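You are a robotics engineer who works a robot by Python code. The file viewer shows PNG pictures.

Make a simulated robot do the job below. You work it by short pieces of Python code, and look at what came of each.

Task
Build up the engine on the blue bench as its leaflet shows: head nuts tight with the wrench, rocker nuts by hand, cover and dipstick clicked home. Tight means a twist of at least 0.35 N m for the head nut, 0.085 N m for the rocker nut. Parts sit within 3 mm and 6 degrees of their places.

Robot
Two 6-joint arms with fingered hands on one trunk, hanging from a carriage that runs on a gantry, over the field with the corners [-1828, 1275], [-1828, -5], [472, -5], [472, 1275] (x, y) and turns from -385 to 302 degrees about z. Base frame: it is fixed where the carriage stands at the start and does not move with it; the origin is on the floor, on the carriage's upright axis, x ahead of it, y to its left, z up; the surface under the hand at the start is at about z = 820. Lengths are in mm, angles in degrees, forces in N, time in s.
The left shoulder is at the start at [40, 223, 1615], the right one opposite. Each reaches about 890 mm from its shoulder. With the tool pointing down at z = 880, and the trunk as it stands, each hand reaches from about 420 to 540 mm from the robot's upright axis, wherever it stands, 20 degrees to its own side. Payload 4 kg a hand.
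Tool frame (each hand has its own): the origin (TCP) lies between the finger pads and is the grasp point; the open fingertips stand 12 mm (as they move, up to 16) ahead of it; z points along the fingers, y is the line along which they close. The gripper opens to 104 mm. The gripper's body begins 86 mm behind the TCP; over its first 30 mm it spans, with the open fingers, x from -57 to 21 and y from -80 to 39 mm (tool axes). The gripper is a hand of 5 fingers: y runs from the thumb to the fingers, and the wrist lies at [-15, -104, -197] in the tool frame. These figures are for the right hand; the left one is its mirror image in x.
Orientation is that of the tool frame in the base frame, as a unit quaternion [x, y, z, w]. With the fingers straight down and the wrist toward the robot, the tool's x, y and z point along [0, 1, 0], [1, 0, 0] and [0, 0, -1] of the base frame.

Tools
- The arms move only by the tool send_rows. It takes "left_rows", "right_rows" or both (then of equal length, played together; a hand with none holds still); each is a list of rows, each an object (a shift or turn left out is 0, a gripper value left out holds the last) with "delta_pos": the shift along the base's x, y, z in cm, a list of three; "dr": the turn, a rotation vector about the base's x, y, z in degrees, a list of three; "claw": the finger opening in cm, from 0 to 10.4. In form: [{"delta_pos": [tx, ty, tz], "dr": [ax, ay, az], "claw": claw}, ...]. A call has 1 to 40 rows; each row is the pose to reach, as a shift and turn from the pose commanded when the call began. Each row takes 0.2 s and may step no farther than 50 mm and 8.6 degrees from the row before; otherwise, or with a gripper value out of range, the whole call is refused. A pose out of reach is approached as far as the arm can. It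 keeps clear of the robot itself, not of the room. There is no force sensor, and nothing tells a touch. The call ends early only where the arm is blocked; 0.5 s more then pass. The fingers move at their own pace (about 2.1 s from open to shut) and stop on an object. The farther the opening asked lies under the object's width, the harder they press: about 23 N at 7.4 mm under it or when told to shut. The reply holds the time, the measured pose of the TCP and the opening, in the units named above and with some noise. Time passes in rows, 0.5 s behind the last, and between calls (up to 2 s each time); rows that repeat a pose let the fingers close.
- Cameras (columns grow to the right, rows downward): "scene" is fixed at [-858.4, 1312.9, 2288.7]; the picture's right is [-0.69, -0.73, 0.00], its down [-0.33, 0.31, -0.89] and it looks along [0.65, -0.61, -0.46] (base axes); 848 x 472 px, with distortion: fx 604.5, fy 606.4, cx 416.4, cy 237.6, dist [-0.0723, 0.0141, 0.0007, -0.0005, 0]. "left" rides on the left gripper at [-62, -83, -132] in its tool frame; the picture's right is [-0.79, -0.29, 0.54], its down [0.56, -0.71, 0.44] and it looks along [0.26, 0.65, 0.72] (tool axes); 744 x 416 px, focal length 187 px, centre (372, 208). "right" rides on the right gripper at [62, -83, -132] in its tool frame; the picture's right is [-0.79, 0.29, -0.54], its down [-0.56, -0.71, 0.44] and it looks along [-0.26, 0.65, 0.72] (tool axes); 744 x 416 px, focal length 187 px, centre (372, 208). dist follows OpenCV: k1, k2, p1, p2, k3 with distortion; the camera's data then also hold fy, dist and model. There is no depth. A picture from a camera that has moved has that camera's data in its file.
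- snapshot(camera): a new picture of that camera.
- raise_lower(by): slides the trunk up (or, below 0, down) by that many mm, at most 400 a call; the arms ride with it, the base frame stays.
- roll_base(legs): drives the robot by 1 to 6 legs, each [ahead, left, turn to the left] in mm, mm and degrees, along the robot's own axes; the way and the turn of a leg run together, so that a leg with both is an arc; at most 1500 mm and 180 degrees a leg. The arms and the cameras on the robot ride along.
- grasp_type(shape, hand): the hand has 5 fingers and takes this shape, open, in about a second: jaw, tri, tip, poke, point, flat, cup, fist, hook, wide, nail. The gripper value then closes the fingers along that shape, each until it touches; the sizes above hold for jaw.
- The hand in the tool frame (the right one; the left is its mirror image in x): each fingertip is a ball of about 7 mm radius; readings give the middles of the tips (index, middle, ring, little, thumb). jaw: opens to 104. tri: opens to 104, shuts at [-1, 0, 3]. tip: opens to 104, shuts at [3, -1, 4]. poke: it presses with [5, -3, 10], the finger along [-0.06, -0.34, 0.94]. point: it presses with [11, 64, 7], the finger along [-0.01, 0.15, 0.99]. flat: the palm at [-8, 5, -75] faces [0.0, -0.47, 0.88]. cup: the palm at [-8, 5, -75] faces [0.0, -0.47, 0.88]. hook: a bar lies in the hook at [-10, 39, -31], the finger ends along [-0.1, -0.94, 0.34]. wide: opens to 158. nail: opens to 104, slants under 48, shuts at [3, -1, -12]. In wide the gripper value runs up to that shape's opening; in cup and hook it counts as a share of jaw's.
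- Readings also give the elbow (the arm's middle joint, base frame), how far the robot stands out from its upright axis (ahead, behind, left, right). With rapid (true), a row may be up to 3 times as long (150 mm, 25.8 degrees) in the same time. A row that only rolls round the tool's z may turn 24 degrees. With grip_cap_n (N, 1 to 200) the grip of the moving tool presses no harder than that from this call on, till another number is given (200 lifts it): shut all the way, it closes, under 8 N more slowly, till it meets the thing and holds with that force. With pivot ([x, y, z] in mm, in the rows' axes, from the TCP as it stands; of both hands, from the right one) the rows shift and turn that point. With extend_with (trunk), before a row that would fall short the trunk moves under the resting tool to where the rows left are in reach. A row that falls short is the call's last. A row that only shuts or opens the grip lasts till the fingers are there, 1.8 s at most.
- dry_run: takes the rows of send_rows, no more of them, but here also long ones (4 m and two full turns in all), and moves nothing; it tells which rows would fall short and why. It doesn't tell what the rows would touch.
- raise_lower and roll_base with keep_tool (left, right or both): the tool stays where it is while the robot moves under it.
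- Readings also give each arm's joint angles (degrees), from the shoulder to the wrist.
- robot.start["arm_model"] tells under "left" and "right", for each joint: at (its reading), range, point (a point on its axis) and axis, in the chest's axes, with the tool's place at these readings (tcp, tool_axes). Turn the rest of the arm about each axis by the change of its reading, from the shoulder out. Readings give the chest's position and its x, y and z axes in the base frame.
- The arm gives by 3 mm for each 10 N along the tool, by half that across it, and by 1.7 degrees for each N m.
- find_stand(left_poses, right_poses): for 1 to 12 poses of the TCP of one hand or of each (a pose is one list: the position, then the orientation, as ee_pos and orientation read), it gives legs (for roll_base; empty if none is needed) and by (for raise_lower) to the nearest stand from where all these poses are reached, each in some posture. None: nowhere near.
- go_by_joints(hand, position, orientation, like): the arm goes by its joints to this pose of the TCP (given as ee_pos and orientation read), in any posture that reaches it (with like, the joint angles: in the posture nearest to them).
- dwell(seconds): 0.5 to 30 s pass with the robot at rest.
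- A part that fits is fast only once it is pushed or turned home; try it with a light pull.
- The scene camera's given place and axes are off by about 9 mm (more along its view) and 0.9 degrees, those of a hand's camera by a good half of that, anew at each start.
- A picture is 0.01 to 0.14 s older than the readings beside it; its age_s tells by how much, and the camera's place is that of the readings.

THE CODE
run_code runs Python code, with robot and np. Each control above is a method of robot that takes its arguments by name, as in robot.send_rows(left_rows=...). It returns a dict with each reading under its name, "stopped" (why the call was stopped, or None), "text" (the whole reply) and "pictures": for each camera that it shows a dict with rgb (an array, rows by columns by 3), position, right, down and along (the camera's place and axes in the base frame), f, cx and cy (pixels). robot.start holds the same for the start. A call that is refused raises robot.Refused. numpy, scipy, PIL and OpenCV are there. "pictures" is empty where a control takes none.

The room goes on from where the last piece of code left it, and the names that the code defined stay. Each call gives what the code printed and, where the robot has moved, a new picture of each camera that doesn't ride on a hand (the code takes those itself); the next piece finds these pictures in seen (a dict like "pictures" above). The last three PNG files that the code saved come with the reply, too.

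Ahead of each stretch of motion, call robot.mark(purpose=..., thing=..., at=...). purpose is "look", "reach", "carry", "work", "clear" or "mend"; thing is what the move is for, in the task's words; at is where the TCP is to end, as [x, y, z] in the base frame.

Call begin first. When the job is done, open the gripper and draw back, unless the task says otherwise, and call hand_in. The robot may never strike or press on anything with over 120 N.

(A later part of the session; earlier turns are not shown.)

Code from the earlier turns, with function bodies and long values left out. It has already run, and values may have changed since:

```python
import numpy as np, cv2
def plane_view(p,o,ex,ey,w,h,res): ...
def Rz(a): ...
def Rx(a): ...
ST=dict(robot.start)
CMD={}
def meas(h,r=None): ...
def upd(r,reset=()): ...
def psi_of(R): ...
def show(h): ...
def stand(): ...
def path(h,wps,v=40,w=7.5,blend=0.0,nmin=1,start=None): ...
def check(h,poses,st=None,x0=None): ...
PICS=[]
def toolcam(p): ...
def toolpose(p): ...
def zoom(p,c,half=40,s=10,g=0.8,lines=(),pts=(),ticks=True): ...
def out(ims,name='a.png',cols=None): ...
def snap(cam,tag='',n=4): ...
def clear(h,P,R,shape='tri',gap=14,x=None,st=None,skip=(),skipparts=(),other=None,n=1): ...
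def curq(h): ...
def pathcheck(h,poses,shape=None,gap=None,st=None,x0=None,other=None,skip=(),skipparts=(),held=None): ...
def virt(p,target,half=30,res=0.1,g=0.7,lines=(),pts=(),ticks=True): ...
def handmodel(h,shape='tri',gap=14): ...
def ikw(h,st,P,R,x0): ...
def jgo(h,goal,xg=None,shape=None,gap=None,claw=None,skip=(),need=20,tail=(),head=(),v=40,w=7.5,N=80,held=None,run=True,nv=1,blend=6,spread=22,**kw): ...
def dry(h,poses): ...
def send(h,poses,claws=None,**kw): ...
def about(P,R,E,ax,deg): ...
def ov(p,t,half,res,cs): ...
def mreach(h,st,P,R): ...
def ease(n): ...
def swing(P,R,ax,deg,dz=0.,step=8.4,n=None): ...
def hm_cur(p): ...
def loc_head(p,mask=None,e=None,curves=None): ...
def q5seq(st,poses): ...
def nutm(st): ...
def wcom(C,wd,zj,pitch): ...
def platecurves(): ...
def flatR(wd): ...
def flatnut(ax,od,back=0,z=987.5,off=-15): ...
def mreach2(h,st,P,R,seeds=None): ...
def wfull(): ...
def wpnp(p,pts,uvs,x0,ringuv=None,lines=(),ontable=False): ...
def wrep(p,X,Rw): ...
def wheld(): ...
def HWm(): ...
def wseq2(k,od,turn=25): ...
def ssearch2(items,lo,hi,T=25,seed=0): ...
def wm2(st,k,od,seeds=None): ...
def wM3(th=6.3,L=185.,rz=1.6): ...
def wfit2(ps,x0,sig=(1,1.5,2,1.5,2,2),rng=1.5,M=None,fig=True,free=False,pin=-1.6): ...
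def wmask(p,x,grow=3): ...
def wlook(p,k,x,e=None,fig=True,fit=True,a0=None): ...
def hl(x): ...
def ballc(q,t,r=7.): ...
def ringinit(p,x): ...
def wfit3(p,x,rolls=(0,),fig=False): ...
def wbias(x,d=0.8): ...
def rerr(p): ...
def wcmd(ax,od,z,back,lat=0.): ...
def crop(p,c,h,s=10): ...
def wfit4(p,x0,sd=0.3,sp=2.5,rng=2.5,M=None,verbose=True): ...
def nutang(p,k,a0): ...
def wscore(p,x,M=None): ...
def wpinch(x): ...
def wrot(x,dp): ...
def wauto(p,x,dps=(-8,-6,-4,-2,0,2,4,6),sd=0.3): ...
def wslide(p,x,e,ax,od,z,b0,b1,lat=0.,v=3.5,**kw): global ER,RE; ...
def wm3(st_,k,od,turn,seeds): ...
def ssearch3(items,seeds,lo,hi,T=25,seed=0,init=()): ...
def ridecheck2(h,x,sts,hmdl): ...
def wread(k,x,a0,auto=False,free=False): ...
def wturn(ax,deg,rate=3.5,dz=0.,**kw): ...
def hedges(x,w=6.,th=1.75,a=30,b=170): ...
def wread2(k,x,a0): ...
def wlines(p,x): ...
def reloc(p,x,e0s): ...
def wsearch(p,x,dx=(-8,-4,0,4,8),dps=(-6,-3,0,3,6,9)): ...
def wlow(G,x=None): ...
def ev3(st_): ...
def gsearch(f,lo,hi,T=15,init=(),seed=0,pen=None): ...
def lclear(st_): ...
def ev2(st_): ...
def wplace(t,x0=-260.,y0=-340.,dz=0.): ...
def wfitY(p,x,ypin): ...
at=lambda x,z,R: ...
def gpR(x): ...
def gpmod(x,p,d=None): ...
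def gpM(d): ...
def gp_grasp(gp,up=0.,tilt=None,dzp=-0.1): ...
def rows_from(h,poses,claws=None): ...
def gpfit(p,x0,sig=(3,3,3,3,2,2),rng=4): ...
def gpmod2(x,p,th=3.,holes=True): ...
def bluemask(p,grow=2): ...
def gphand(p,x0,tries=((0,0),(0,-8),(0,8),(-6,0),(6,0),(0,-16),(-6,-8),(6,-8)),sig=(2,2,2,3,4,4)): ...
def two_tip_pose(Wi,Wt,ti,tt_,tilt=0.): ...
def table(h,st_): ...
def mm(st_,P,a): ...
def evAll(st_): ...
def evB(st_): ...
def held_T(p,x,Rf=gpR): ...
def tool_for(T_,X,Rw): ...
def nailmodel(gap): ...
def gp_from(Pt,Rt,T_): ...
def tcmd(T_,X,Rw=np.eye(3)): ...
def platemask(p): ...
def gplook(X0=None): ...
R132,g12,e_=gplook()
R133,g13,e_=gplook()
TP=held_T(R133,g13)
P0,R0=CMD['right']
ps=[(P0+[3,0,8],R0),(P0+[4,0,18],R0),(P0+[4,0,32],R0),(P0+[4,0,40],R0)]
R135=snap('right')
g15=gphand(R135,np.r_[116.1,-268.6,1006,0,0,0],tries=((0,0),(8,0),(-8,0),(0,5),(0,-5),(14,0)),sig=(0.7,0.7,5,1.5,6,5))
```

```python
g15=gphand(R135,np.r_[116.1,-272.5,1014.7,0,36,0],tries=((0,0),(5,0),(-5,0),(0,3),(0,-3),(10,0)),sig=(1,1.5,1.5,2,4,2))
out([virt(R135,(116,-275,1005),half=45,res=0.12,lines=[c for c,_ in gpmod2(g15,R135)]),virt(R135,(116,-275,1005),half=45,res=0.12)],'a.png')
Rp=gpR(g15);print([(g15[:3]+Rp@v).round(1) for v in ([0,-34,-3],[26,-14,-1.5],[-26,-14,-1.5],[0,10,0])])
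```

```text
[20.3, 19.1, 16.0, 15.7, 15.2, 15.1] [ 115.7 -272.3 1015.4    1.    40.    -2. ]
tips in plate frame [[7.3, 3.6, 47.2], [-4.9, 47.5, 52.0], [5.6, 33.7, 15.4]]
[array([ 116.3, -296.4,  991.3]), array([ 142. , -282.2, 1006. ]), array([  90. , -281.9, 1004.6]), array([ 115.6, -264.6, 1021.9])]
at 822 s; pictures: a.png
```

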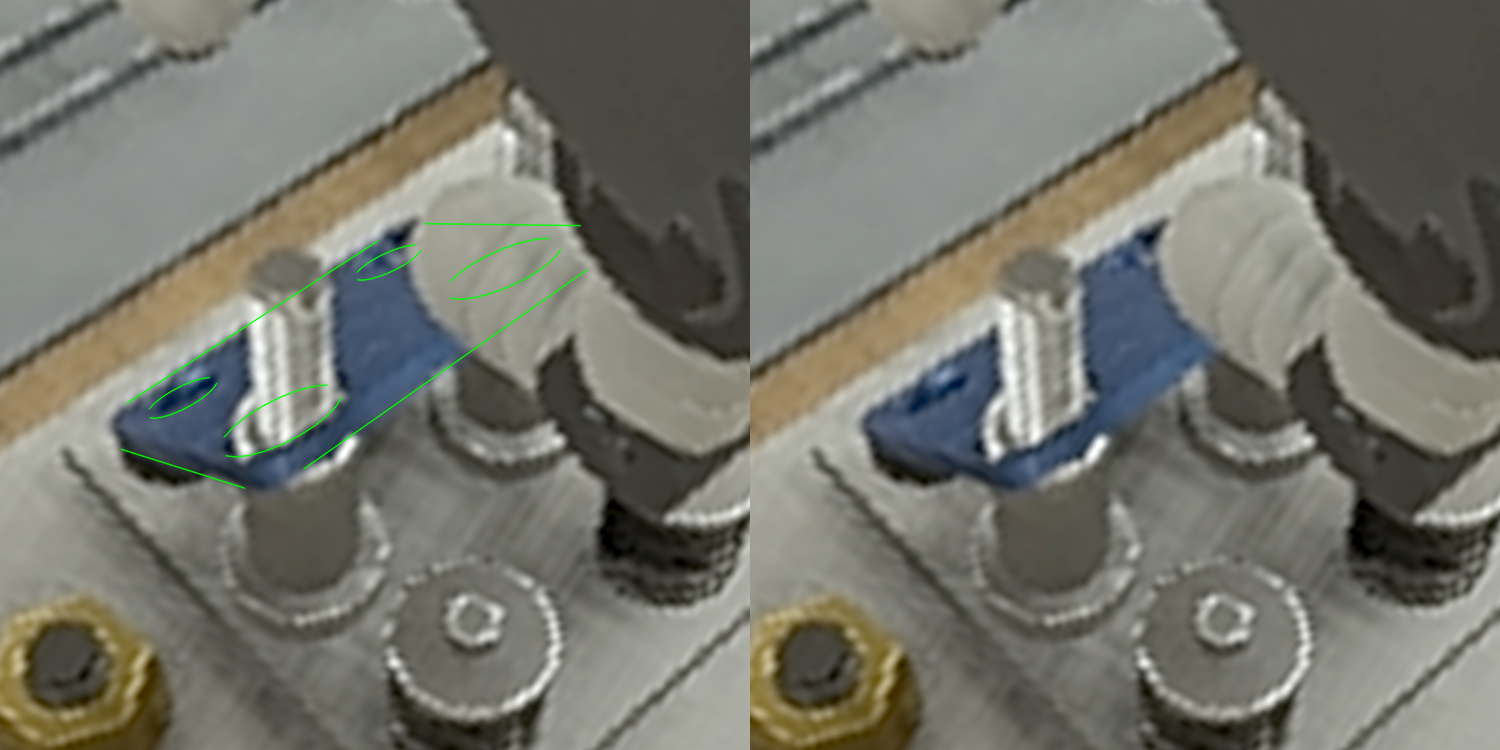

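```python
ti=np.array([8.6,33,3.9]);tt_=np.array([0,-33,3.0])
def side_pinch(C,tilt,yaw=0.):
    u=Rz(yaw)@[33,0,0.];return two_tip_pose(np.array(C)+u,np.array(C)-u,ti,tt_,tilt)
C0=g15[:3]+gpR(g15)@[0,-9,-1.5];print(C0)
for tl in (-40,-30,-20,0,20):
    P,R=side_pinch(C0,tl);m,x=mreach('right',stand(),P,R);print(tl,R[:,2].round(2),round(m),x.round(),clear('right',P,R,'tip',56,x=x,st=stand(),skipparts=('indextip','thumbtip')))
for tl in (-10,0,10):
  for z in (1016,998.5):
    P,R=side_pinch((116.1,-277.6,z),tl);m,x=mreach('right',stand(),P,R);print('end',tl,z,R[:,2].round(2),round(m),x.round(),clear('right',P,R,'tip',52,x=x,st=stand(),skipparts=('indextip','thumbtip')))
```

```text
[ 115.9 -278.2 1008.5]
-40 [ 0.  -0.6 -0.8] 11 [ -25.   73.   88.  137.  -23. -125.] (-0.6, 'rstudL', 'middle')
-30 [ 0.  -0.5 -0.9] 22 [ -18.   70.   87.  116.  -34. -102.] (-0.6, 'rstudL', 'middle')
-20 [ 0.  -0.3 -0.9] 31 [ -8.  65.  83. 104. -50. -90.] (2.3, 'rstudL', 'middle')
0 [ 0.  0. -1.] 22 [ 17.  52.  64.  86. -84. -81.] (7.2, 'pedR', 'thumb')
20 [ 0.   0.3 -0.9] -7 [  41.   42.   35.   65. -107.  -85.] (8.1, 'pedR', 'thumb')
end -10 1016 [ 0.  -0.2 -1. ] 28 [  3.  60.  76.  97. -67. -83.] (6.6, 'pedR', 'thumb')
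end -10 998.5 [ 0.  -0.2 -1. ] 27 [  4.  57.  74.  94. -68. -85.] (-1.1, 'rstudR', 'middle')
end 0 1016 [ 0.  0. -1.] 23 [ 16.  53.  65.  88. -83. -80.] (7.1, 'pedR', 'thumb')
end 0 998.5 [ 0.  0. -1.] 21 [ 17.  51.  62.  85. -83. -83.] (0.0, 'nutBR', 'thumb')
end 10 1016 [ 0.   0.2 -1. ] 14 [ 32.  47.  48.  75. -97. -83.] (7.4, 'pedR', 'thumb')
end 10 998.5 [ 0.   0.2 -1. ] 11 [ 35.  45.  41.  72. -96. -87.] (0.0, 'nutBR', 'thumb')
at 822 s; pictures: none, as the robot has not moved
```

```python
e_=np.array([2.0,1.8,3.4]);RE=rerr(R135)
def C_(P,R): return (np.array(P)-e_,RE.T@R)
P0,R0=CMD['right'];Pa,Ra=side_pinch(C0+[0,0,62],2)
ps=path('right',[(P0+[0,0,22],R0),C_(Pa,Ra)],v=25,w=8,blend=8);print(len(ps),dry('right',ps),pathcheck('right',[(P+e_,R) for P,R in ps],nailmodel(30)))
robot.mark(purpose='mend',thing='guide plate: take it by its side edges',at=[float(v) for v in side_pinch(C0,8)[0]])
r=send('right',ps);upd(robot.grasp_type(shape='tip',hand='right'))
ps=path('right',[C_(*side_pinch(C0+[0,-2,16],8))],v=14,w=4,nmin=5);print(pathcheck('right',[(P+e_,R) for P,R in ps],'tip',64))
r=send('right',ps,[64]*len(ps),grip_cap_n=30);show('right');print(ST['right_fingertips'])
R136=snap('right');Pt,Rt=loc_head(R136,mask=platemask(R136),e=e_)
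g16=gphand(R136,g15,tries=((0,0),(3,0),(-3,0)),sig=(1,1,1,2,2,2))
out([virt(R136,(116,-275,1008),half=55,res=0.14,lines=[c for c,_ in gpmod2(g16,R136)]+[c for c,_ in hm_cur(R136)]),virt(R136,(116,-275,1008),half=55,res=0.14)],'a.png')
```

```text
14 (False, "right hand would fall short: row 4, 5, 6, 7, 8, 9, 10, 11, 12 (row 4: the arm can't take that pose from this posture; short by 3.0 mm and 4.0 degrees; another posture of the arm reaches the last pose; with extend_with the robot looks for a place from which the rows are in reach)") {'margin': -27.2, 'clear': (14.4, 'rstudL', 'thumbtip', 0), 'jump': 38, 'n': 14, 'x': array([ 16.3,  58.3,  70.8,  92.2, -86.8, -73.1])}
Traceback (most recent call last):
  File "code489", line 6, in <module>
    r=send('right',ps);upd(robot.grasp_type(shape='tip',hand='right'))
  File "code159", line 11, in send
    if not ok: raise Exception(t)
               ^^^^^^^^^^^^^^^^^^
Exception: right hand would fall short: row 4, 5, 6, 7, 8, 9, 10, 11, 12 (row 4: the arm can't take that pose from this posture; short by 3.0 mm and 4.0 degrees; another posture of the arm reaches the last pose; with extend_with the robot looks for a place from which the rows are in reach)
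at 822 s; pictures: scene
```

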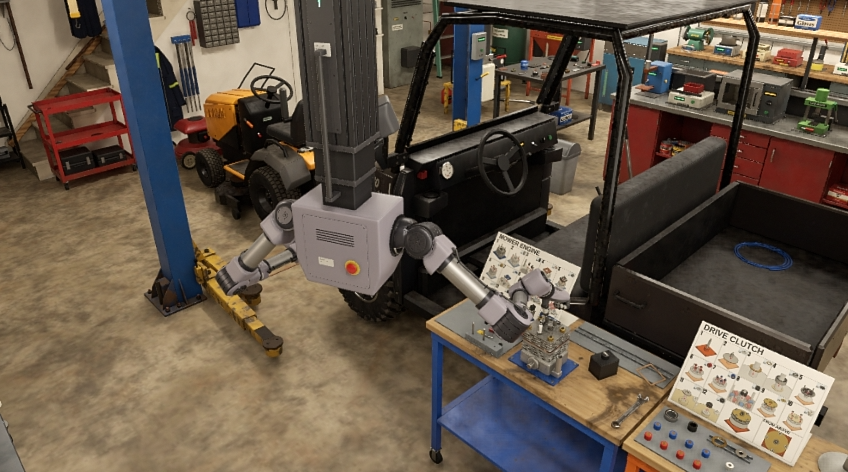

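```python
goal=C_(Pa,Ra);xg_=mreach('right',stand(),*goal)[1];print(xg_.round())
ps=jgo('right',goal,xg=xg_,shape=nailmodel(30),head=[(P0+[0,0,22],R0)],need=22,run=False,v=30,w=8,N=100);print(len(ps),dry('right',ps))
x=curq('right')
for P,R in ps[::2]:
    x=ikw('right',stand(),P,R,x);print(P.round(),'psi',round(psi_of(R)),'z',R[:,2].round(1),x.round(),clear('right',P+e_,R,nailmodel(30),x=x,st=stand()))
```

```text
[ 17.  58.  69.  91. -87. -74.]
plan (2.0, (20.1, 'rstudL', 'thumbtip'), 0) {'margin': 27.7, 'clear': (14.1, 'rstudL', 'thumbtip', 0), 'jump': 17, 'n': 14, 'x': array([ 17.2,  57.6,  69.3,  91.3, -87.3, -74.1])}
14 (True, 'every row is in reach')
[ 115. -281. 1051.] psi -99 z [-0.  -0.1 -1. ] [-21.  59. 105.  16. -51.  64.] (16.5, 'rstudL', 'thumbtip')
[ 113. -325. 1084.] psi -87 z [ 0. -0. -1.] [ -9.  62.  99.  39. -51.  37.] (55.6, 'rstudR', 'thumb')
[ 115. -349. 1109.] psi -71 z [ 0. -0. -1.] [  2.  62.  91.  59. -55.   8.] (88.8, 'rstudR', 'thumb')
[ 118. -354. 1119.] psi -55 z [ 0. -0. -1.] [ 10.  61.  85.  72. -61. -17.] (101.4, 'rstudR', 'thumb')
[ 120. -344. 1115.] psi -40 z [ 0. -0. -1.] [ 14.  61.  79.  82. -68. -38.] (95.0, 'rstudR', 'thumbtip')
[ 119. -322. 1098.] psi -24 z [ 0.  0. -1.] [ 17.  59.  74.  88. -77. -57.] (71.7, 'rstudR', 'thumbtip')
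[ 115. -292. 1075.] psi -11 z [ 0.  0. -1.] [ 17.  58.  70.  91. -86. -71.] (41.4, 'rstudR', 'thumbtip')
at 822 s; pictures: scene
```

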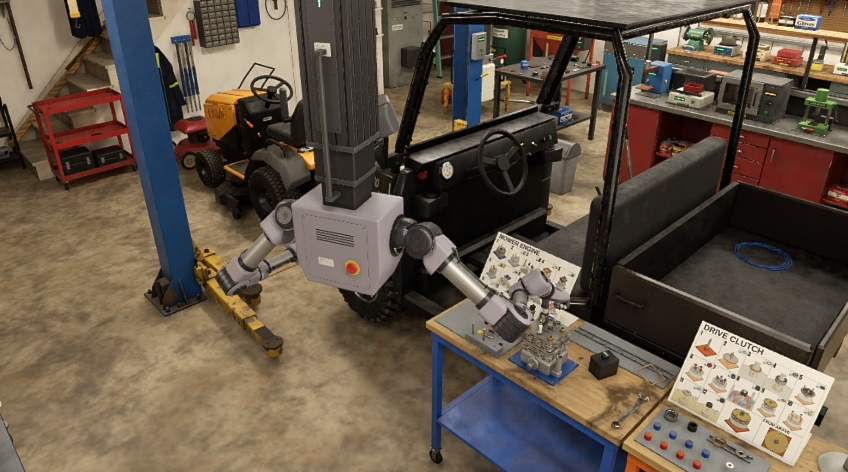

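```python
r=send('right',ps);upd(robot.grasp_type(shape='tip',hand='right'))
ps=path('right',[C_(*side_pinch(C0+[0,-2,16],8))],v=14,w=4,nmin=5);print(pathcheck('right',[(P+e_,R) for P,R in ps],'tip',64))
r=send('right',ps,[64]*len(ps),grip_cap_n=30);show('right');print(ST['right_fingertips'])
R136=snap('right');Pt,Rt=loc_head(R136,mask=platemask(R136),e=meas('right')[0]-CMD['right'][0])
g16=gphand(R136,g15,tries=((0,0),(3,0),(-3,0)),sig=(1,1,1,2,2,2))
out([virt(R136,(116,-275,1008),half=55,res=0.14,lines=[c for c,_ in gpmod2(g16,R136)]+[c for c,_ in hm_cur(R136)]),virt(R136,(116,-275,1008),half=55,res=0.14)],'a.png')
```

```text
{'margin': 20.1, 'clear': (12.3, 'pedR', 'thumbtip', 4), 'jump': 5, 'n': 5, 'x': array([ 28.5,  48.7,  52.7,  79.2, -94.9, -80.5])}
right t 828.1 P [ 114.5 -285.4 1026.9] err [1.2 1.3 3. ] rerr [-0.3 -0.1  0.8] psi -7.0 tilt 7.7 gap 63.6 q [ 28.5  48.8  52.3  79.3 -95.1 -81.7]
[[9.5, 37.9, 4.0], [-9.1, -3.4, -46.8], [-25.9, -6.8, -54.9], [-42.0, -9.0, -63.0], [-0.5, -40.5, 3.3]]
fit [ 0.02  0.36 -0.02 -0.04 -0.02 -0.  ] sd [0.24 0.29 0.21 0.09 0.08 0.05] n 170 / 217 med 0.23
tool by camera [ 116.  -282.9 1026.2] minus reading [ 1.5  2.5 -0.7] minus cmd [2.7 3.8 2.3]
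[28.3, 27.7, 23.9] [ 117.2 -270.7 1016.3    1.1   40.8   -0.8]
tips in plate frame [[37.7, -1.1, 10.2], [-6.4, 15.6, 59.3], [-41.3, -0.8, 9.6]]
at 828 s; pictures: scene, a.png
```

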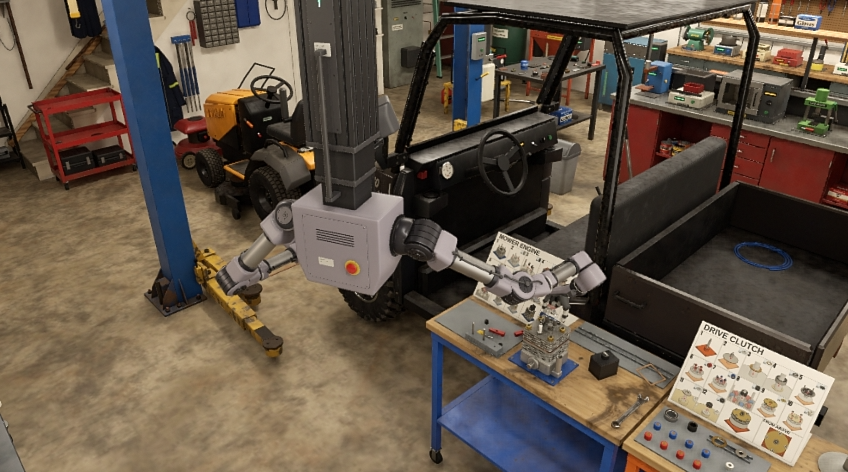

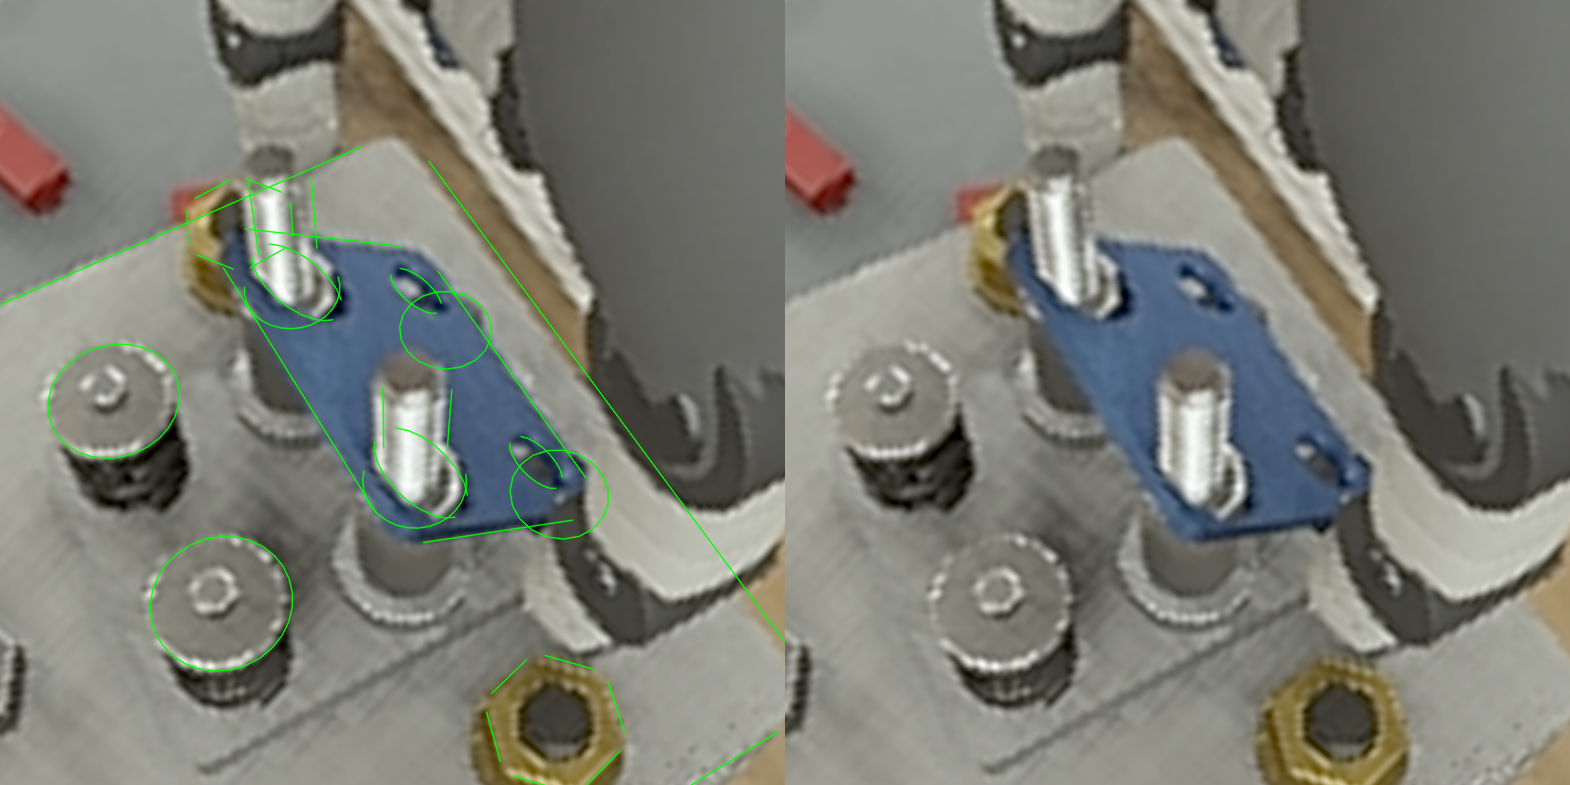

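```python
e_=toolpose(R136)[0]-R136['cmd'][0];RE=rerr(R136);ti=np.array([8.8,32,4.]);tt_=np.array([-0.3,-33.5,3.2])
C0=np.array([116.3,-277.4,1008.8]);A=C_(*side_pinch(C0,8,yaw=0.5))
ps=path('right',[A],v=7,w=4,nmin=3);n0=len(ps);ps+=[A]*4
r=send('right',ps,[60]*n0+[0]*4,grip_cap_n=4);show('right');print(ST['right_fingertips'])
R137=snap('right');Pt,Rt=loc_head(R137,mask=platemask(R137),e=e_)
g17=gphand(R137,(g15+g16)/2,tries=((0,0),(3,0),(-3,0)),sig=(1,1,1,2,2,2))
out([virt(R137,(116,-275,1008),half=55,res=0.14,lines=[c for c,_ in gpmod2(g17,R137)]),virt(R137,(116,-275,1008),half=55,res=0.14)],'a.png')
```

```text
right t 830.8 P [ 116.2 -283.1 1011.5] err [2.5 2.9 2. ] rerr [-0.4 -0.5  0.4] psi -7.6 tilt 8.0 gap 47.3 q [ 29.5  47.3  49.4  77.1 -94.2 -83.2]
[[7.9, 29.8, 4.2], [-9.7, -4.3, -54.2], [-26.5, -6.2, -61.7], [-42.1, -8.9, -67.2], [-1.1, -32.1, 3.5]]
fit [ 0.07  0.24 -0.28 -0.05  0.01 -0.04] sd [0.22 0.27 0.19 0.09 0.07 0.05] n 169 / 207 med 0.25
tool by camera [ 117.6 -282.4 1012.4] minus reading [1.4 0.7 0.9] minus cmd [3.8 3.6 2.9]
[17.6, 16.6, 15.5] [ 117.7 -270.4 1016.3    2.6   43.1   -2.8]
tips in plate frame [[30.2, -11.5, -0.4], [-5.1, 12.7, 54.8], [-32.3, -10.1, 0.8]]
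at 831 s; pictures: scene, a.png
```

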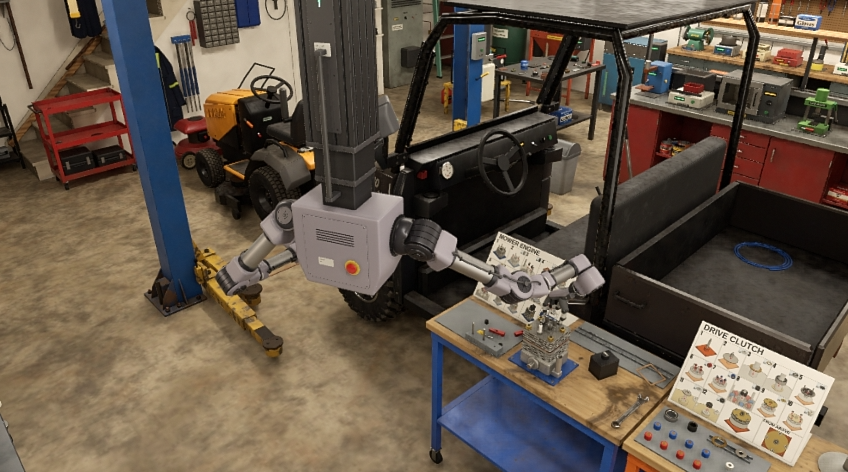

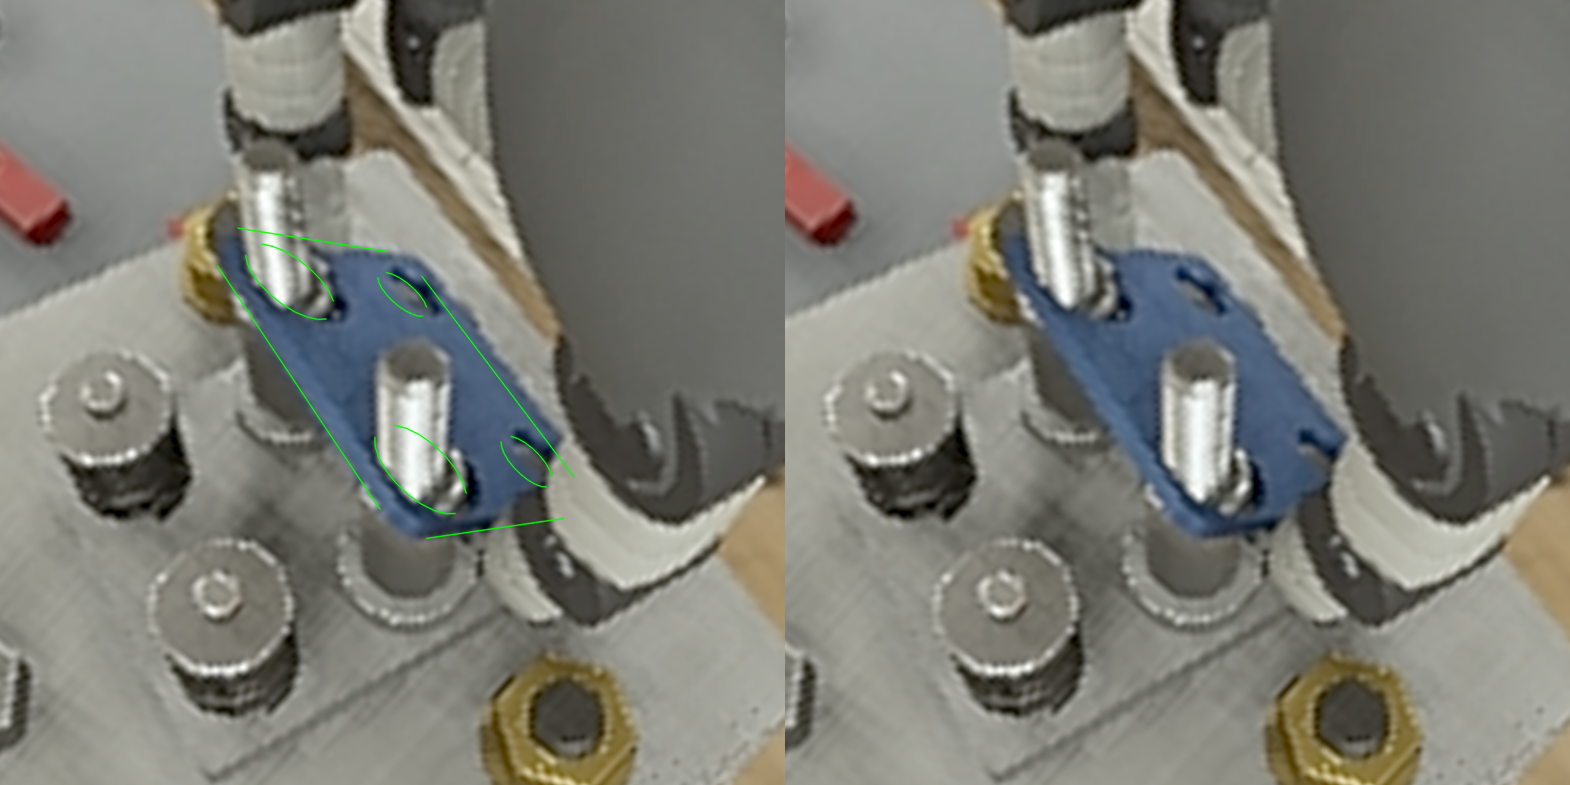

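```python
tp=R137['tips'];ti,tt_=tp[0].copy(),tp[4].copy();mid=(ti+tt_)/2
P0,R0=CMD['right'];Pt,Rt=toolpose(R137);M=Pt+Rt@mid;Hk=np.array([M[0],-264.7,1017.2]);print(M,np.linalg.norm(M-Hk))
ps=[];Mc=P0+R0@mid
for s in ease(7):
    v=Rx(-38*s)@(M-Hk);v*=1+min(1,3*s)*0.9/np.linalg.norm(v);R=Rx(-13*s)@R0;ps.append((Mc+(Hk+v-M)-R@mid,R))
print((Hk+v).round(1),ps[-1][1][:,2])
r=send('right',ps);show('right');print(ST['right_fingertips'])
R138=snap('right');Pt,Rt=loc_head(R138,mask=platemask(R138),e=e_)
g18=gphand(R138,np.r_[116.3,-272,1020,0,12,0],tries=((0,0),(8,0),(-8,0),(16,0),(0,4),(0,-4)),sig=(1,1,2,2,5,3))
out([virt(R138,(116,-275,1015),half=55,res=0.14,lines=[c for c,_ in gpmod2(g18,R138)]),virt(R138,(116,-275,1015),half=55,res=0.14)],'a.png')
```

```text
[ 116.9 -278.4 1009.1] 15.896266091293674
[ 116.9 -281.4 1019.3] [ 0.  -0.1 -1. ]
right t 832.7 P [ 115.6 -286.2 1022.6] err [1.9 1.9 2. ] rerr [ 0.2 -0.3  0.6] psi -7.5 tilt 4.6 gap 47.8 q [ 11.1  56.   70.2  91.2 -77.  -80.8]
[[7.9, 29.8, 4.2], [-9.6, -4.1, -55.0], [-26.5, -6.2, -61.7], [-42.1, -8.9, -67.2], [-0.6, -32.7, 3.0]]
fit [-0.03  0.08  0.1   0.02 -0.01  0.  ] sd [0.21 0.26 0.19 0.08 0.07 0.05] n 164 / 205 med 0.23
tool by camera [ 117.2 -284.  1023.1] minus reading [1.6 2.2 0.5] minus cmd [3.4 4.1 2.5]
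[19.7, 19.6, 17.8, 14.9, 11.0, 9.2] [ 119.  -272.9 1020.6    0.6   24.4   -0.9]
tips in plate frame [[28.7, -7.8, 1.4], [-7.1, 9.7, 59.4], [-34.3, -7.2, 2.5]]
at 833 s; pictures: scene, a.png
```

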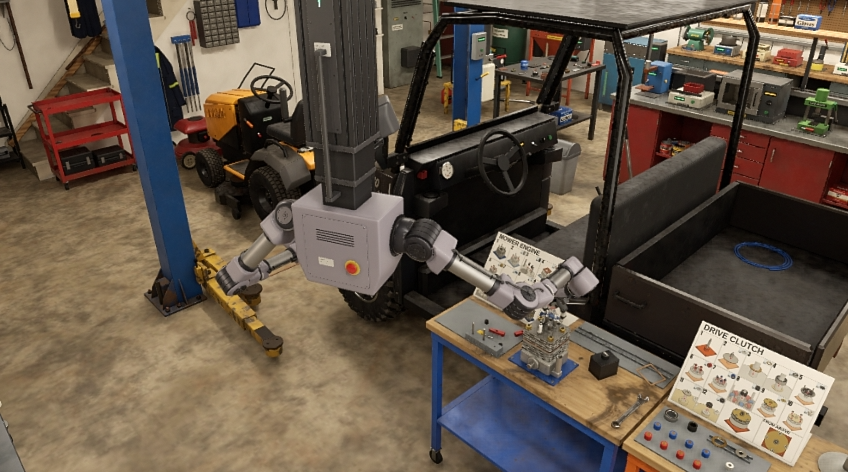

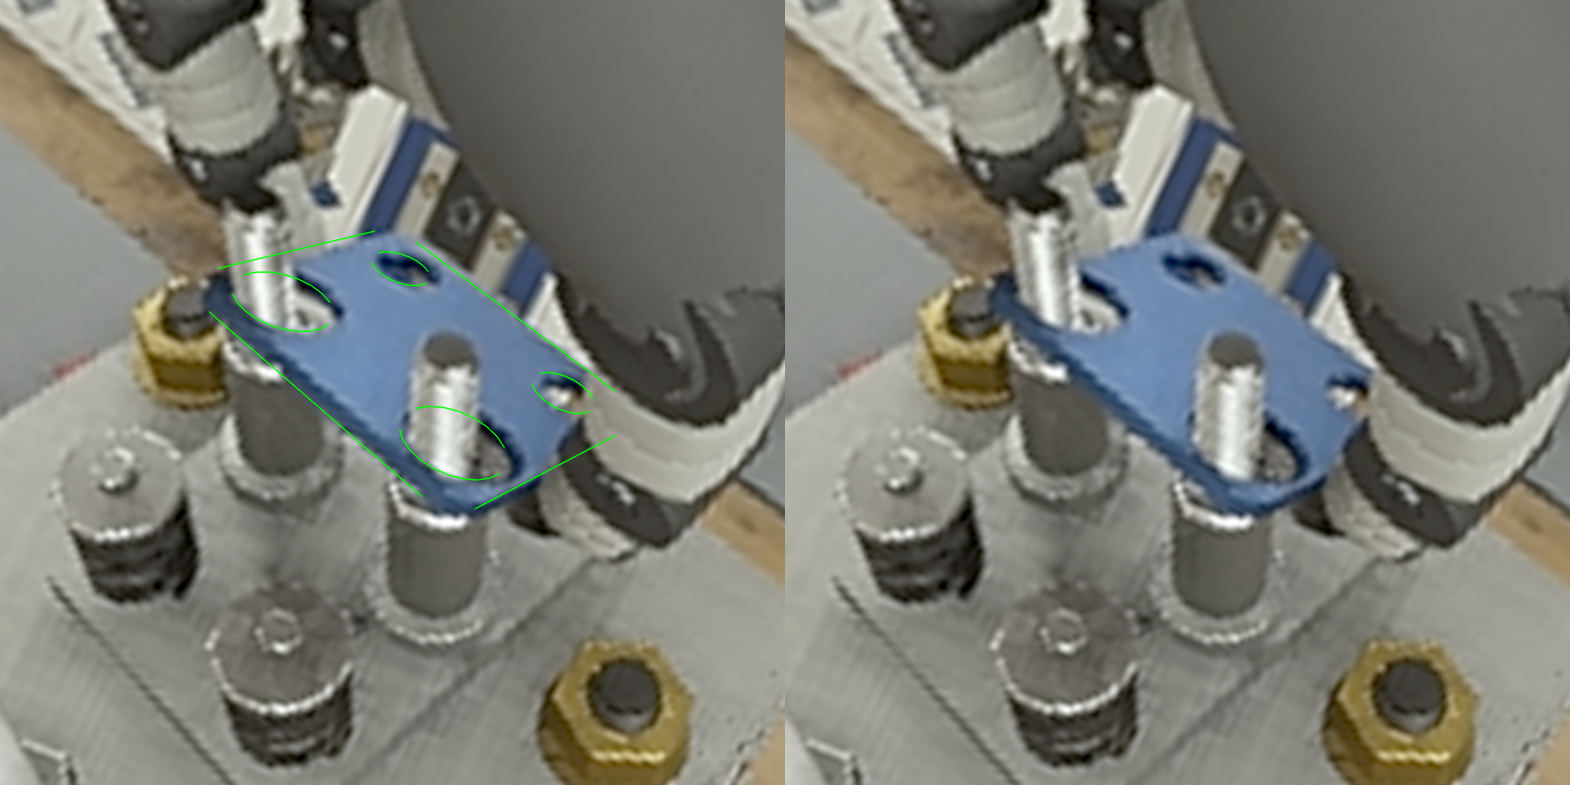

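```python
import inspect
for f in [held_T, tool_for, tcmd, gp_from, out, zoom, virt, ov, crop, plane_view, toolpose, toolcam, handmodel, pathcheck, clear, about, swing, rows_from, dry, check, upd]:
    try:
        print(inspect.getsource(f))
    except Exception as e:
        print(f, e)
p=snap('right','gp')
print([k for k in PICS][-5:])
print(p['tips'])
show('right')
```

```text
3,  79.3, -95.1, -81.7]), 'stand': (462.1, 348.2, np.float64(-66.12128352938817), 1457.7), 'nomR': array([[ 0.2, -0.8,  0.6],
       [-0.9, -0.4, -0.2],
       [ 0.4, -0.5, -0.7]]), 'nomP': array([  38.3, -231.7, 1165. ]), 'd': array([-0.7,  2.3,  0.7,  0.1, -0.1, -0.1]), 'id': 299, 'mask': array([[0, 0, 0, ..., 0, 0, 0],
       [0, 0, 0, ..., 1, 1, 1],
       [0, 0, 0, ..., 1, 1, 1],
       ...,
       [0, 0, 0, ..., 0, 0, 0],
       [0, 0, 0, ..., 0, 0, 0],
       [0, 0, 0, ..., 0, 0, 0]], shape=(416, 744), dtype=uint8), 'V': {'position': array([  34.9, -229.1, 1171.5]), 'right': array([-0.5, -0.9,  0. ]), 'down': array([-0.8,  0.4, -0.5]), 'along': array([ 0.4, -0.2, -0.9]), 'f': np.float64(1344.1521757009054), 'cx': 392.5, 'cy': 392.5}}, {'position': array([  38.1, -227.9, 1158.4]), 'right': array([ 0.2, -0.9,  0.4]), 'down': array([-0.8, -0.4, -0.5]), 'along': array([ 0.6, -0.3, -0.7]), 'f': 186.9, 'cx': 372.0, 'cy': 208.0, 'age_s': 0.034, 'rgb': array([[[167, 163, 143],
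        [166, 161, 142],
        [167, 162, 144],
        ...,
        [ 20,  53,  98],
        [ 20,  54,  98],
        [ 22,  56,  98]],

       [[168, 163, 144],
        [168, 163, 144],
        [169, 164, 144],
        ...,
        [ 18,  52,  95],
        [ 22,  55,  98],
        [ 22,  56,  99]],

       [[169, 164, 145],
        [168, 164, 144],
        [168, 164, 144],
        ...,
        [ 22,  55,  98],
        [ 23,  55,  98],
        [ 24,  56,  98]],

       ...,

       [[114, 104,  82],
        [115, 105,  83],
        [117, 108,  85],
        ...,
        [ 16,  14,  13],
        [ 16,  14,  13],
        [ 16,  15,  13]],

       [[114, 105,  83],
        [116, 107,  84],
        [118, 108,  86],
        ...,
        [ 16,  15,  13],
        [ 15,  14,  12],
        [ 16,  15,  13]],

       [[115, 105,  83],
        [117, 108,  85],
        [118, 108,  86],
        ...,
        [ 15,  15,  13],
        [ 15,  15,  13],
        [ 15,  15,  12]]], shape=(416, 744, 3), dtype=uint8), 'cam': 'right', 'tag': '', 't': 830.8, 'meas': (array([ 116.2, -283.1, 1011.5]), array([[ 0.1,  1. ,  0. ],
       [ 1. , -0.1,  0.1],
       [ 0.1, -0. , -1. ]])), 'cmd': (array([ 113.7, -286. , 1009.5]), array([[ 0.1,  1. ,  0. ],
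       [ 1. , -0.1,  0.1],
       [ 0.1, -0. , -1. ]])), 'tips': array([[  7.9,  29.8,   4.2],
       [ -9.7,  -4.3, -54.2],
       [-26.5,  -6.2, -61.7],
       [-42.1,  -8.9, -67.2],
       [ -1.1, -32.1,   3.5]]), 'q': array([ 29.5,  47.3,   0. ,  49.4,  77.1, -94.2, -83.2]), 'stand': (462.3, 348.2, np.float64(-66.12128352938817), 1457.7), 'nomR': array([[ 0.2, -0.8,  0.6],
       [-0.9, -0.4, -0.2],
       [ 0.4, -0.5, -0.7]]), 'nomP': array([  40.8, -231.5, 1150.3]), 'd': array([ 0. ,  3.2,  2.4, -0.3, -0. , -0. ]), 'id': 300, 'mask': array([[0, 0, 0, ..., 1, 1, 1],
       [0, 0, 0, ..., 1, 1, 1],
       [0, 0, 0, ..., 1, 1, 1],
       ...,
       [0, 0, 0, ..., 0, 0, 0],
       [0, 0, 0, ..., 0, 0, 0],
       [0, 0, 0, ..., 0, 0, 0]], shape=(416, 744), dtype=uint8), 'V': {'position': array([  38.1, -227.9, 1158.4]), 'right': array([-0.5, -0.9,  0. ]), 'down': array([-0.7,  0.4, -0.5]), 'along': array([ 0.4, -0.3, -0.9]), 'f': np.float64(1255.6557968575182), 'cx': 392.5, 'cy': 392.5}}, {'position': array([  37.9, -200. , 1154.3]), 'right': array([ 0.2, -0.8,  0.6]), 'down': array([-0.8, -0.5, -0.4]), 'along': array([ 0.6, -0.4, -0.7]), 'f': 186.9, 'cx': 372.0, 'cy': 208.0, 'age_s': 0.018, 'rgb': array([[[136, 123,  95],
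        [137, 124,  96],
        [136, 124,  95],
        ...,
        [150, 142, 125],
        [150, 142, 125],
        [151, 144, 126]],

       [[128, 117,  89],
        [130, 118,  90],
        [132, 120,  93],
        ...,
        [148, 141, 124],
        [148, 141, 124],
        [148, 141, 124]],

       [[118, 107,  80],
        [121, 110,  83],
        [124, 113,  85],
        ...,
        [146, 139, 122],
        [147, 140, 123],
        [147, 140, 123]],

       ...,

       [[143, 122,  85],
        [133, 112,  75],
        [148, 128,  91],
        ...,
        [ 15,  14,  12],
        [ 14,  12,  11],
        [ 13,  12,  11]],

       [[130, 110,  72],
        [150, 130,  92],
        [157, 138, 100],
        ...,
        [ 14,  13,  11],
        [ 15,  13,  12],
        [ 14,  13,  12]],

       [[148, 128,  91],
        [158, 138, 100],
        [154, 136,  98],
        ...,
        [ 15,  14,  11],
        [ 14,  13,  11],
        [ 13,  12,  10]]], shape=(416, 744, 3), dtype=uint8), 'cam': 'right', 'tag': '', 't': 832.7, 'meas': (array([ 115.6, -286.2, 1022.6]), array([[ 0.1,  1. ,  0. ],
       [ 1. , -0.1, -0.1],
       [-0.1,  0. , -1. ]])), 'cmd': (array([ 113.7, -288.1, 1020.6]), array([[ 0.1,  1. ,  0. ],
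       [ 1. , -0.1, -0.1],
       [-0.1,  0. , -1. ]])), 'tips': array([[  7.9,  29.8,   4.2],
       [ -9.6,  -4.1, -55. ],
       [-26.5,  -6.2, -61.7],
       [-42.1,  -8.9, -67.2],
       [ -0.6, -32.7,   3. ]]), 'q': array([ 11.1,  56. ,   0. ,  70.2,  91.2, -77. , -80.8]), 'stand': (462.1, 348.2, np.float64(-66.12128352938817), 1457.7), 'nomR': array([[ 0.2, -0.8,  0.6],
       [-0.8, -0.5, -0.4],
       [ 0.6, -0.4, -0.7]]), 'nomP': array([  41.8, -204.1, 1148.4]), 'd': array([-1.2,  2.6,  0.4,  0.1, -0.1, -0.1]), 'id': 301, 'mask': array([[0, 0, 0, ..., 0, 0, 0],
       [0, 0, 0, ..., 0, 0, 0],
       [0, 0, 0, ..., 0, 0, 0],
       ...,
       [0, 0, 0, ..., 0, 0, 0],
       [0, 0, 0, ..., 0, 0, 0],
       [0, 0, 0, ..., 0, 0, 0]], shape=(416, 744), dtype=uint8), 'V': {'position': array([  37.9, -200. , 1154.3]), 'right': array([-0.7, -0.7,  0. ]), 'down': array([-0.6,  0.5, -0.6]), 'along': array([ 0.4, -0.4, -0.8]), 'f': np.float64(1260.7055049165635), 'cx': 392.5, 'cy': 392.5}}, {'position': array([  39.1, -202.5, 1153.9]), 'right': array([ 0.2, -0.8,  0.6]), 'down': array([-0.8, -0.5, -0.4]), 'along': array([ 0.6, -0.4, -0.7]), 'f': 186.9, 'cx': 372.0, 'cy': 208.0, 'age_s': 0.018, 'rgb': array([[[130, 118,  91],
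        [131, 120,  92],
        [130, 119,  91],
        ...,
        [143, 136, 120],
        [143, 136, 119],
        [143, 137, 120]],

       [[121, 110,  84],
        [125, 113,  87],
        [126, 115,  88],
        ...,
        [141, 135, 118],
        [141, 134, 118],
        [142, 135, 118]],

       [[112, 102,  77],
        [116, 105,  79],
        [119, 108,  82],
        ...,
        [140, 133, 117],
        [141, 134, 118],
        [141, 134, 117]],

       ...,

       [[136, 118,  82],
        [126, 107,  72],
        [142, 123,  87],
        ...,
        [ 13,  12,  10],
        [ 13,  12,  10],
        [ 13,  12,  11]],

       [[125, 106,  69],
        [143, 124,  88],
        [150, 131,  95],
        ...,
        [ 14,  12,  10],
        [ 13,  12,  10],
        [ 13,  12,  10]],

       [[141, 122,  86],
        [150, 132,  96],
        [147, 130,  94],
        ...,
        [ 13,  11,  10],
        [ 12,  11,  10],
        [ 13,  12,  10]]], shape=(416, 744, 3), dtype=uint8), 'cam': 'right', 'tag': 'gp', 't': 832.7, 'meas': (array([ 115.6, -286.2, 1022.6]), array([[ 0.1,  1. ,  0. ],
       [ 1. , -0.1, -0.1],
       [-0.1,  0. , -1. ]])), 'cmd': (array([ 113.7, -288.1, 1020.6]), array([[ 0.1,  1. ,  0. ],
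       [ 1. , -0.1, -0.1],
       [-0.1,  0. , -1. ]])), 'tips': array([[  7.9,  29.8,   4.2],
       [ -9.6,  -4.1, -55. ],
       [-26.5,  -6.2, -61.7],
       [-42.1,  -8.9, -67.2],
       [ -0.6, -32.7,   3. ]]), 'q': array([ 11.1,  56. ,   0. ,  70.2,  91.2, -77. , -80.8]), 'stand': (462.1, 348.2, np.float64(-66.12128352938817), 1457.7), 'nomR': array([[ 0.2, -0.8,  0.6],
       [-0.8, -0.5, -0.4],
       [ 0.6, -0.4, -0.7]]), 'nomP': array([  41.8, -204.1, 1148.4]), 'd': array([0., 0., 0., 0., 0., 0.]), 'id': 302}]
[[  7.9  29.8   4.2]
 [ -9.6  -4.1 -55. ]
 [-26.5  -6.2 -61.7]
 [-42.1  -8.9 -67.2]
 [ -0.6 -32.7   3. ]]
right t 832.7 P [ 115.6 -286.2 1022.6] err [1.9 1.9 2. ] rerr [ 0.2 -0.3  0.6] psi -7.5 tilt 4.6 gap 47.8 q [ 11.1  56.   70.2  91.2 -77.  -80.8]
at 833 s; pictures: none, as the robot has not moved
```

```python
p=PICS[-1]
Pt,Rt=loc_head(p,e=(3.4,4.1,2.5))
x=gphand(p,[117,-272.9,1020.6,0,24,0])
out([ov(p,(116,-275,1015),55,0.13,gpmod2(x,p)+hm_cur(p)),virt(p,(116,-275,1015),half=55,res=0.13)])
```

```text
fit [-0.14 -0.24 -0.27  0.05 -0.06 -0.03] sd [0.2  0.24 0.16 0.08 0.07 0.05] n 209 / 276 med 0.21
tool by camera [ 117.  -284.7 1022.5] minus reading [ 1.4  1.5 -0.1] minus cmd [3.3 3.4 1.9]
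[19.5, 19.2, 17.7, 16.9, 15.7, 15.7, 15.6, 10.4] [ 119.4 -274.1 1019.1    2.8   24.    -3.6]
tips in plate frame [[28.0, -8.0, 1.1], [-5.5, 10.5, 60.3], [-34.9, -5.1, 4.0]]
at 833 s; pictures: a.png
```

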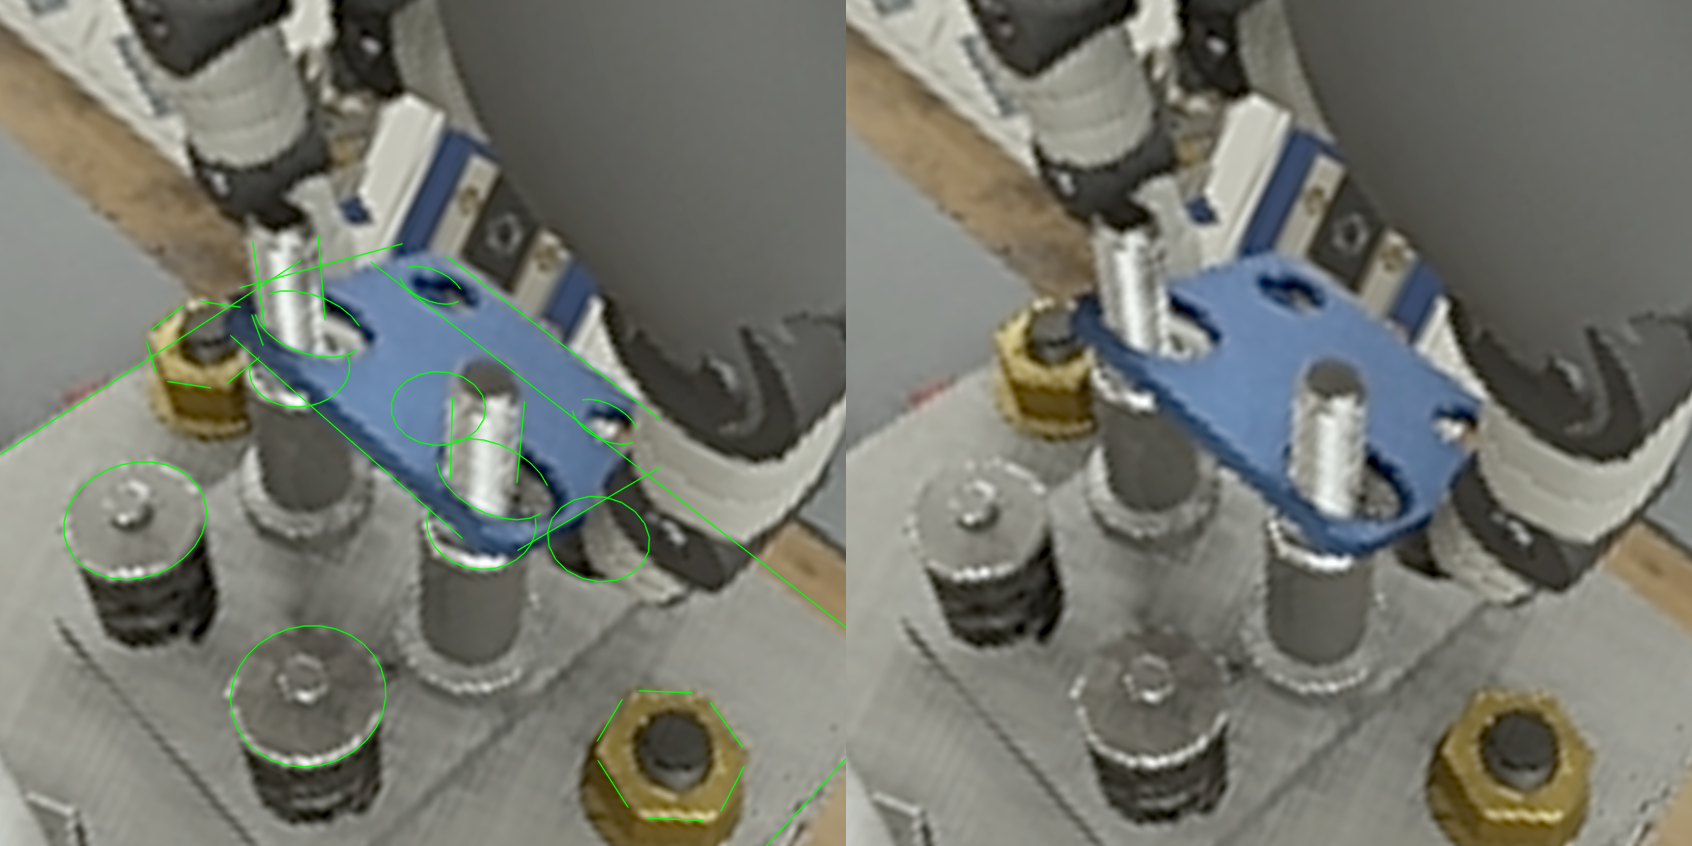

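```python
Pt,Rt=toolpose(p)
W=Pt+p['tips']@Rt.T
print(W.round(1)); mid=(W[0]+W[4])/2; print('mid',mid)
print('e_',e_, 'CMD',CMD['right'][0])
for q_ in PICS[-5:-1]:
    print(q_['id'],q_['t'],toolpose(q_)[0],np.degrees(np.arcsin(toolpose(q_)[1][1,2])))
P0,R0=CMD['right']
wps=[(P0+[0,2.2,3],R0),(P0+[0,2.2,31],R0),(P0+[0,8,37],R0),(P0+[0,17,37],R0),(P0+[0,17,29],R0)]
ps=path('right',wps,v=12,blend=2)
print(pathcheck('right',ps,'tip',48,skip=('guide',)))
for z in (1046,1020,1010,1002,999):
    for tl in (0,-5,5):
        pass
S_,lab_=handmodel('right','tip',48)
for s_,l_ in zip(S_,lab_):
    if s_[2]>-70: print(l_,s_.round(1))
```

```text
[[ 147.7 -281.2 1018.5]
 [ 110.8 -289.3 1077.9]
 [ 106.3 -305.2 1085.8]
 [ 101.4 -319.8 1092.4]
 [  84.6 -281.1 1018.7]]
mid [ 116.1 -281.2 1018.6]
e_ [2.7 3.8 2.3] CMD [ 113.7 -288.1 1020.6]
298 822.2 [ 116.8 -279.3 1039.6] -6.642189784036745
299 828.1 [ 116.  -282.9 1026.2] 7.66609165348197
300 830.8 [ 117.6 -282.4 1012.4] 7.717076122310903
301 832.7 [ 117.2 -284.  1023.1] -4.518330304542173
{'margin': 38.6, 'clear': (1.4, 'rstudL', 'indextip', 5), 'jump': 4, 'n': 6, 'x': array([  3.1,  63.4,  78.7,  98.8, -71.6, -76.2])}
indextip [ 8.3 31.   3.5  7.5]
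indextip [ 8.3 32.   2.5  7.5]
index [ 8.3 33.2 -2.5  7.8]
index [ 8.9 37.1 -9.8  8.2]
index [  9.5  41.  -17.    8.5]
index [  9.5  41.  -17.    8.5]
index [  9.8  42.8 -27.5   9. ]
index [ 10.2  44.5 -38.    9.5]
index [ 10.2  44.5 -38.    9.5]
index [ 10.5  41.4 -45.6  10. ]
index [ 10.9  38.3 -53.2  10.5]
index [ 11.3  35.2 -60.8  11. ]
index [ 11.6  32.1 -68.4  11.5]
middle [ -8.8  24.8 -67.   10.7]
middle [ -8.6  20.6 -59.   10.4]
middle [ -8.4  16.4 -51.   10.1]
middle [ -8.2  12.2 -43.    9.8]
middle [ -8.    8.  -35.    9.5]
middle [ -8.    8.  -35.    9.5]
middle [ -7.3   0.7 -39.    9.2]
middle [ -6.7  -6.7 -43.    8.8]
middle [ -6.  -14.  -47.    8.5]
ring [-28.8  24.8 -67.   10.7]
ring [-28.6  20.6 -59.   10.4]
ring [-28.4  16.4 -51.   10.1]
ring [-28.2  12.2 -43.    9.8]
ring [-28.    8.  -35.    9.5]
ring [-28.    8.  -35.    9.5]
ring [-27.3   0.7 -39.    9.2]
ring [-26.7  -6.7 -43.    8.8]
ring [-26.  -14.  -47.    8.5]
little [-46.5  13.6 -62.7  10.2]
little [-46.2   8.6 -54.4   9.9]
little [-46.    3.6 -46.    9.5]
little [-46.    3.6 -46.    9.5]
little [-45.   -5.2 -50.4   9. ]
little [-44.  -14.  -54.7   8.5]
thumbtip [ -0. -31.   3.   8.]
thumbtip [ -0. -32.   2.   8.]
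thumb [ -0.  -33.2  -3.    8.3]
thumb [  1.  -36.4 -11.5   8.9]
thumb [  2.  -39.6 -20.    9.5]
thumb [  2.  -39.6 -20.    9.5]
thumb [  3.  -41.9 -30.   10.7]
thumb [  4.  -44.2 -40.   11.8]
thumb [  5.  -46.5 -50.   13. ]
thumb [  5.  -46.5 -50.   14. ]
thumb [  5.2 -44.8 -59.   14.8]
thumb [  5.4 -43.1 -68.   15.6]
at 833 s; pictures: none, as the robot has not moved
```

```python
P0,R0=CMD['right']
robot.mark(purpose='mend',thing='guide plate',at=list(map(float,P0+e_+[0,17.7,29])))
ps=path('right',[(P0+[0,1.8,2],R0),(P0+[0,2.0,30],R0),(P0+[0,5,37],R0),(P0+[0,14,38.5],R0),(P0+[0,17.7,37.5],R0)],v=7,blend=1.5)
ps+=[(P0+[0,17.7,z],R0) for z in (35.5,33.5,31.7,30.2,29.2)]
send('right',ps);show('right')
p=snap('right','gp level')
Pt,Rt=loc_head(p,e=(3.3,3.6,2.2))
x=gphand(p,[117,-256,1046.7,0,2,0])
out([ov(p,(116,-265,1040),55,0.13,gpmod2(x,p)+hm_cur(p)),virt(p,(116,-265,1040),half=55,res=0.13)])
```

```text
right t 835.7 P [ 116.2 -267.1 1051.9] err [2.5 3.3 2.1] rerr [-0.1  0.2  0.6] psi -7.5 tilt 4.8 gap 46.2 q [  1.5  64.7  80.2 100.1 -70.5 -76.2]
fit [-0.19 -0.05  0.16  0.04 -0.02 -0.04] sd [0.25 0.29 0.23 0.08 0.07 0.05] n 201 / 272 med 0.24
tool by camera [ 116.5 -267.2 1050.9] minus reading [ 0.3 -0.1 -1. ] minus cmd [2.8 3.2 1.2]
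[21.7, 21.6, 21.6, 21.6, 21.6, 21.6, 21.6, 21.3] [ 115.8 -254.4 1048.1    1.5   11.6   -0.9]
tips in plate frame [[30.5, -9.4, 0.7], [-4.7, -4.9, 60.6], [-31.6, -9.4, 1.5]]
at 836 s; pictures: scene, a.png
```

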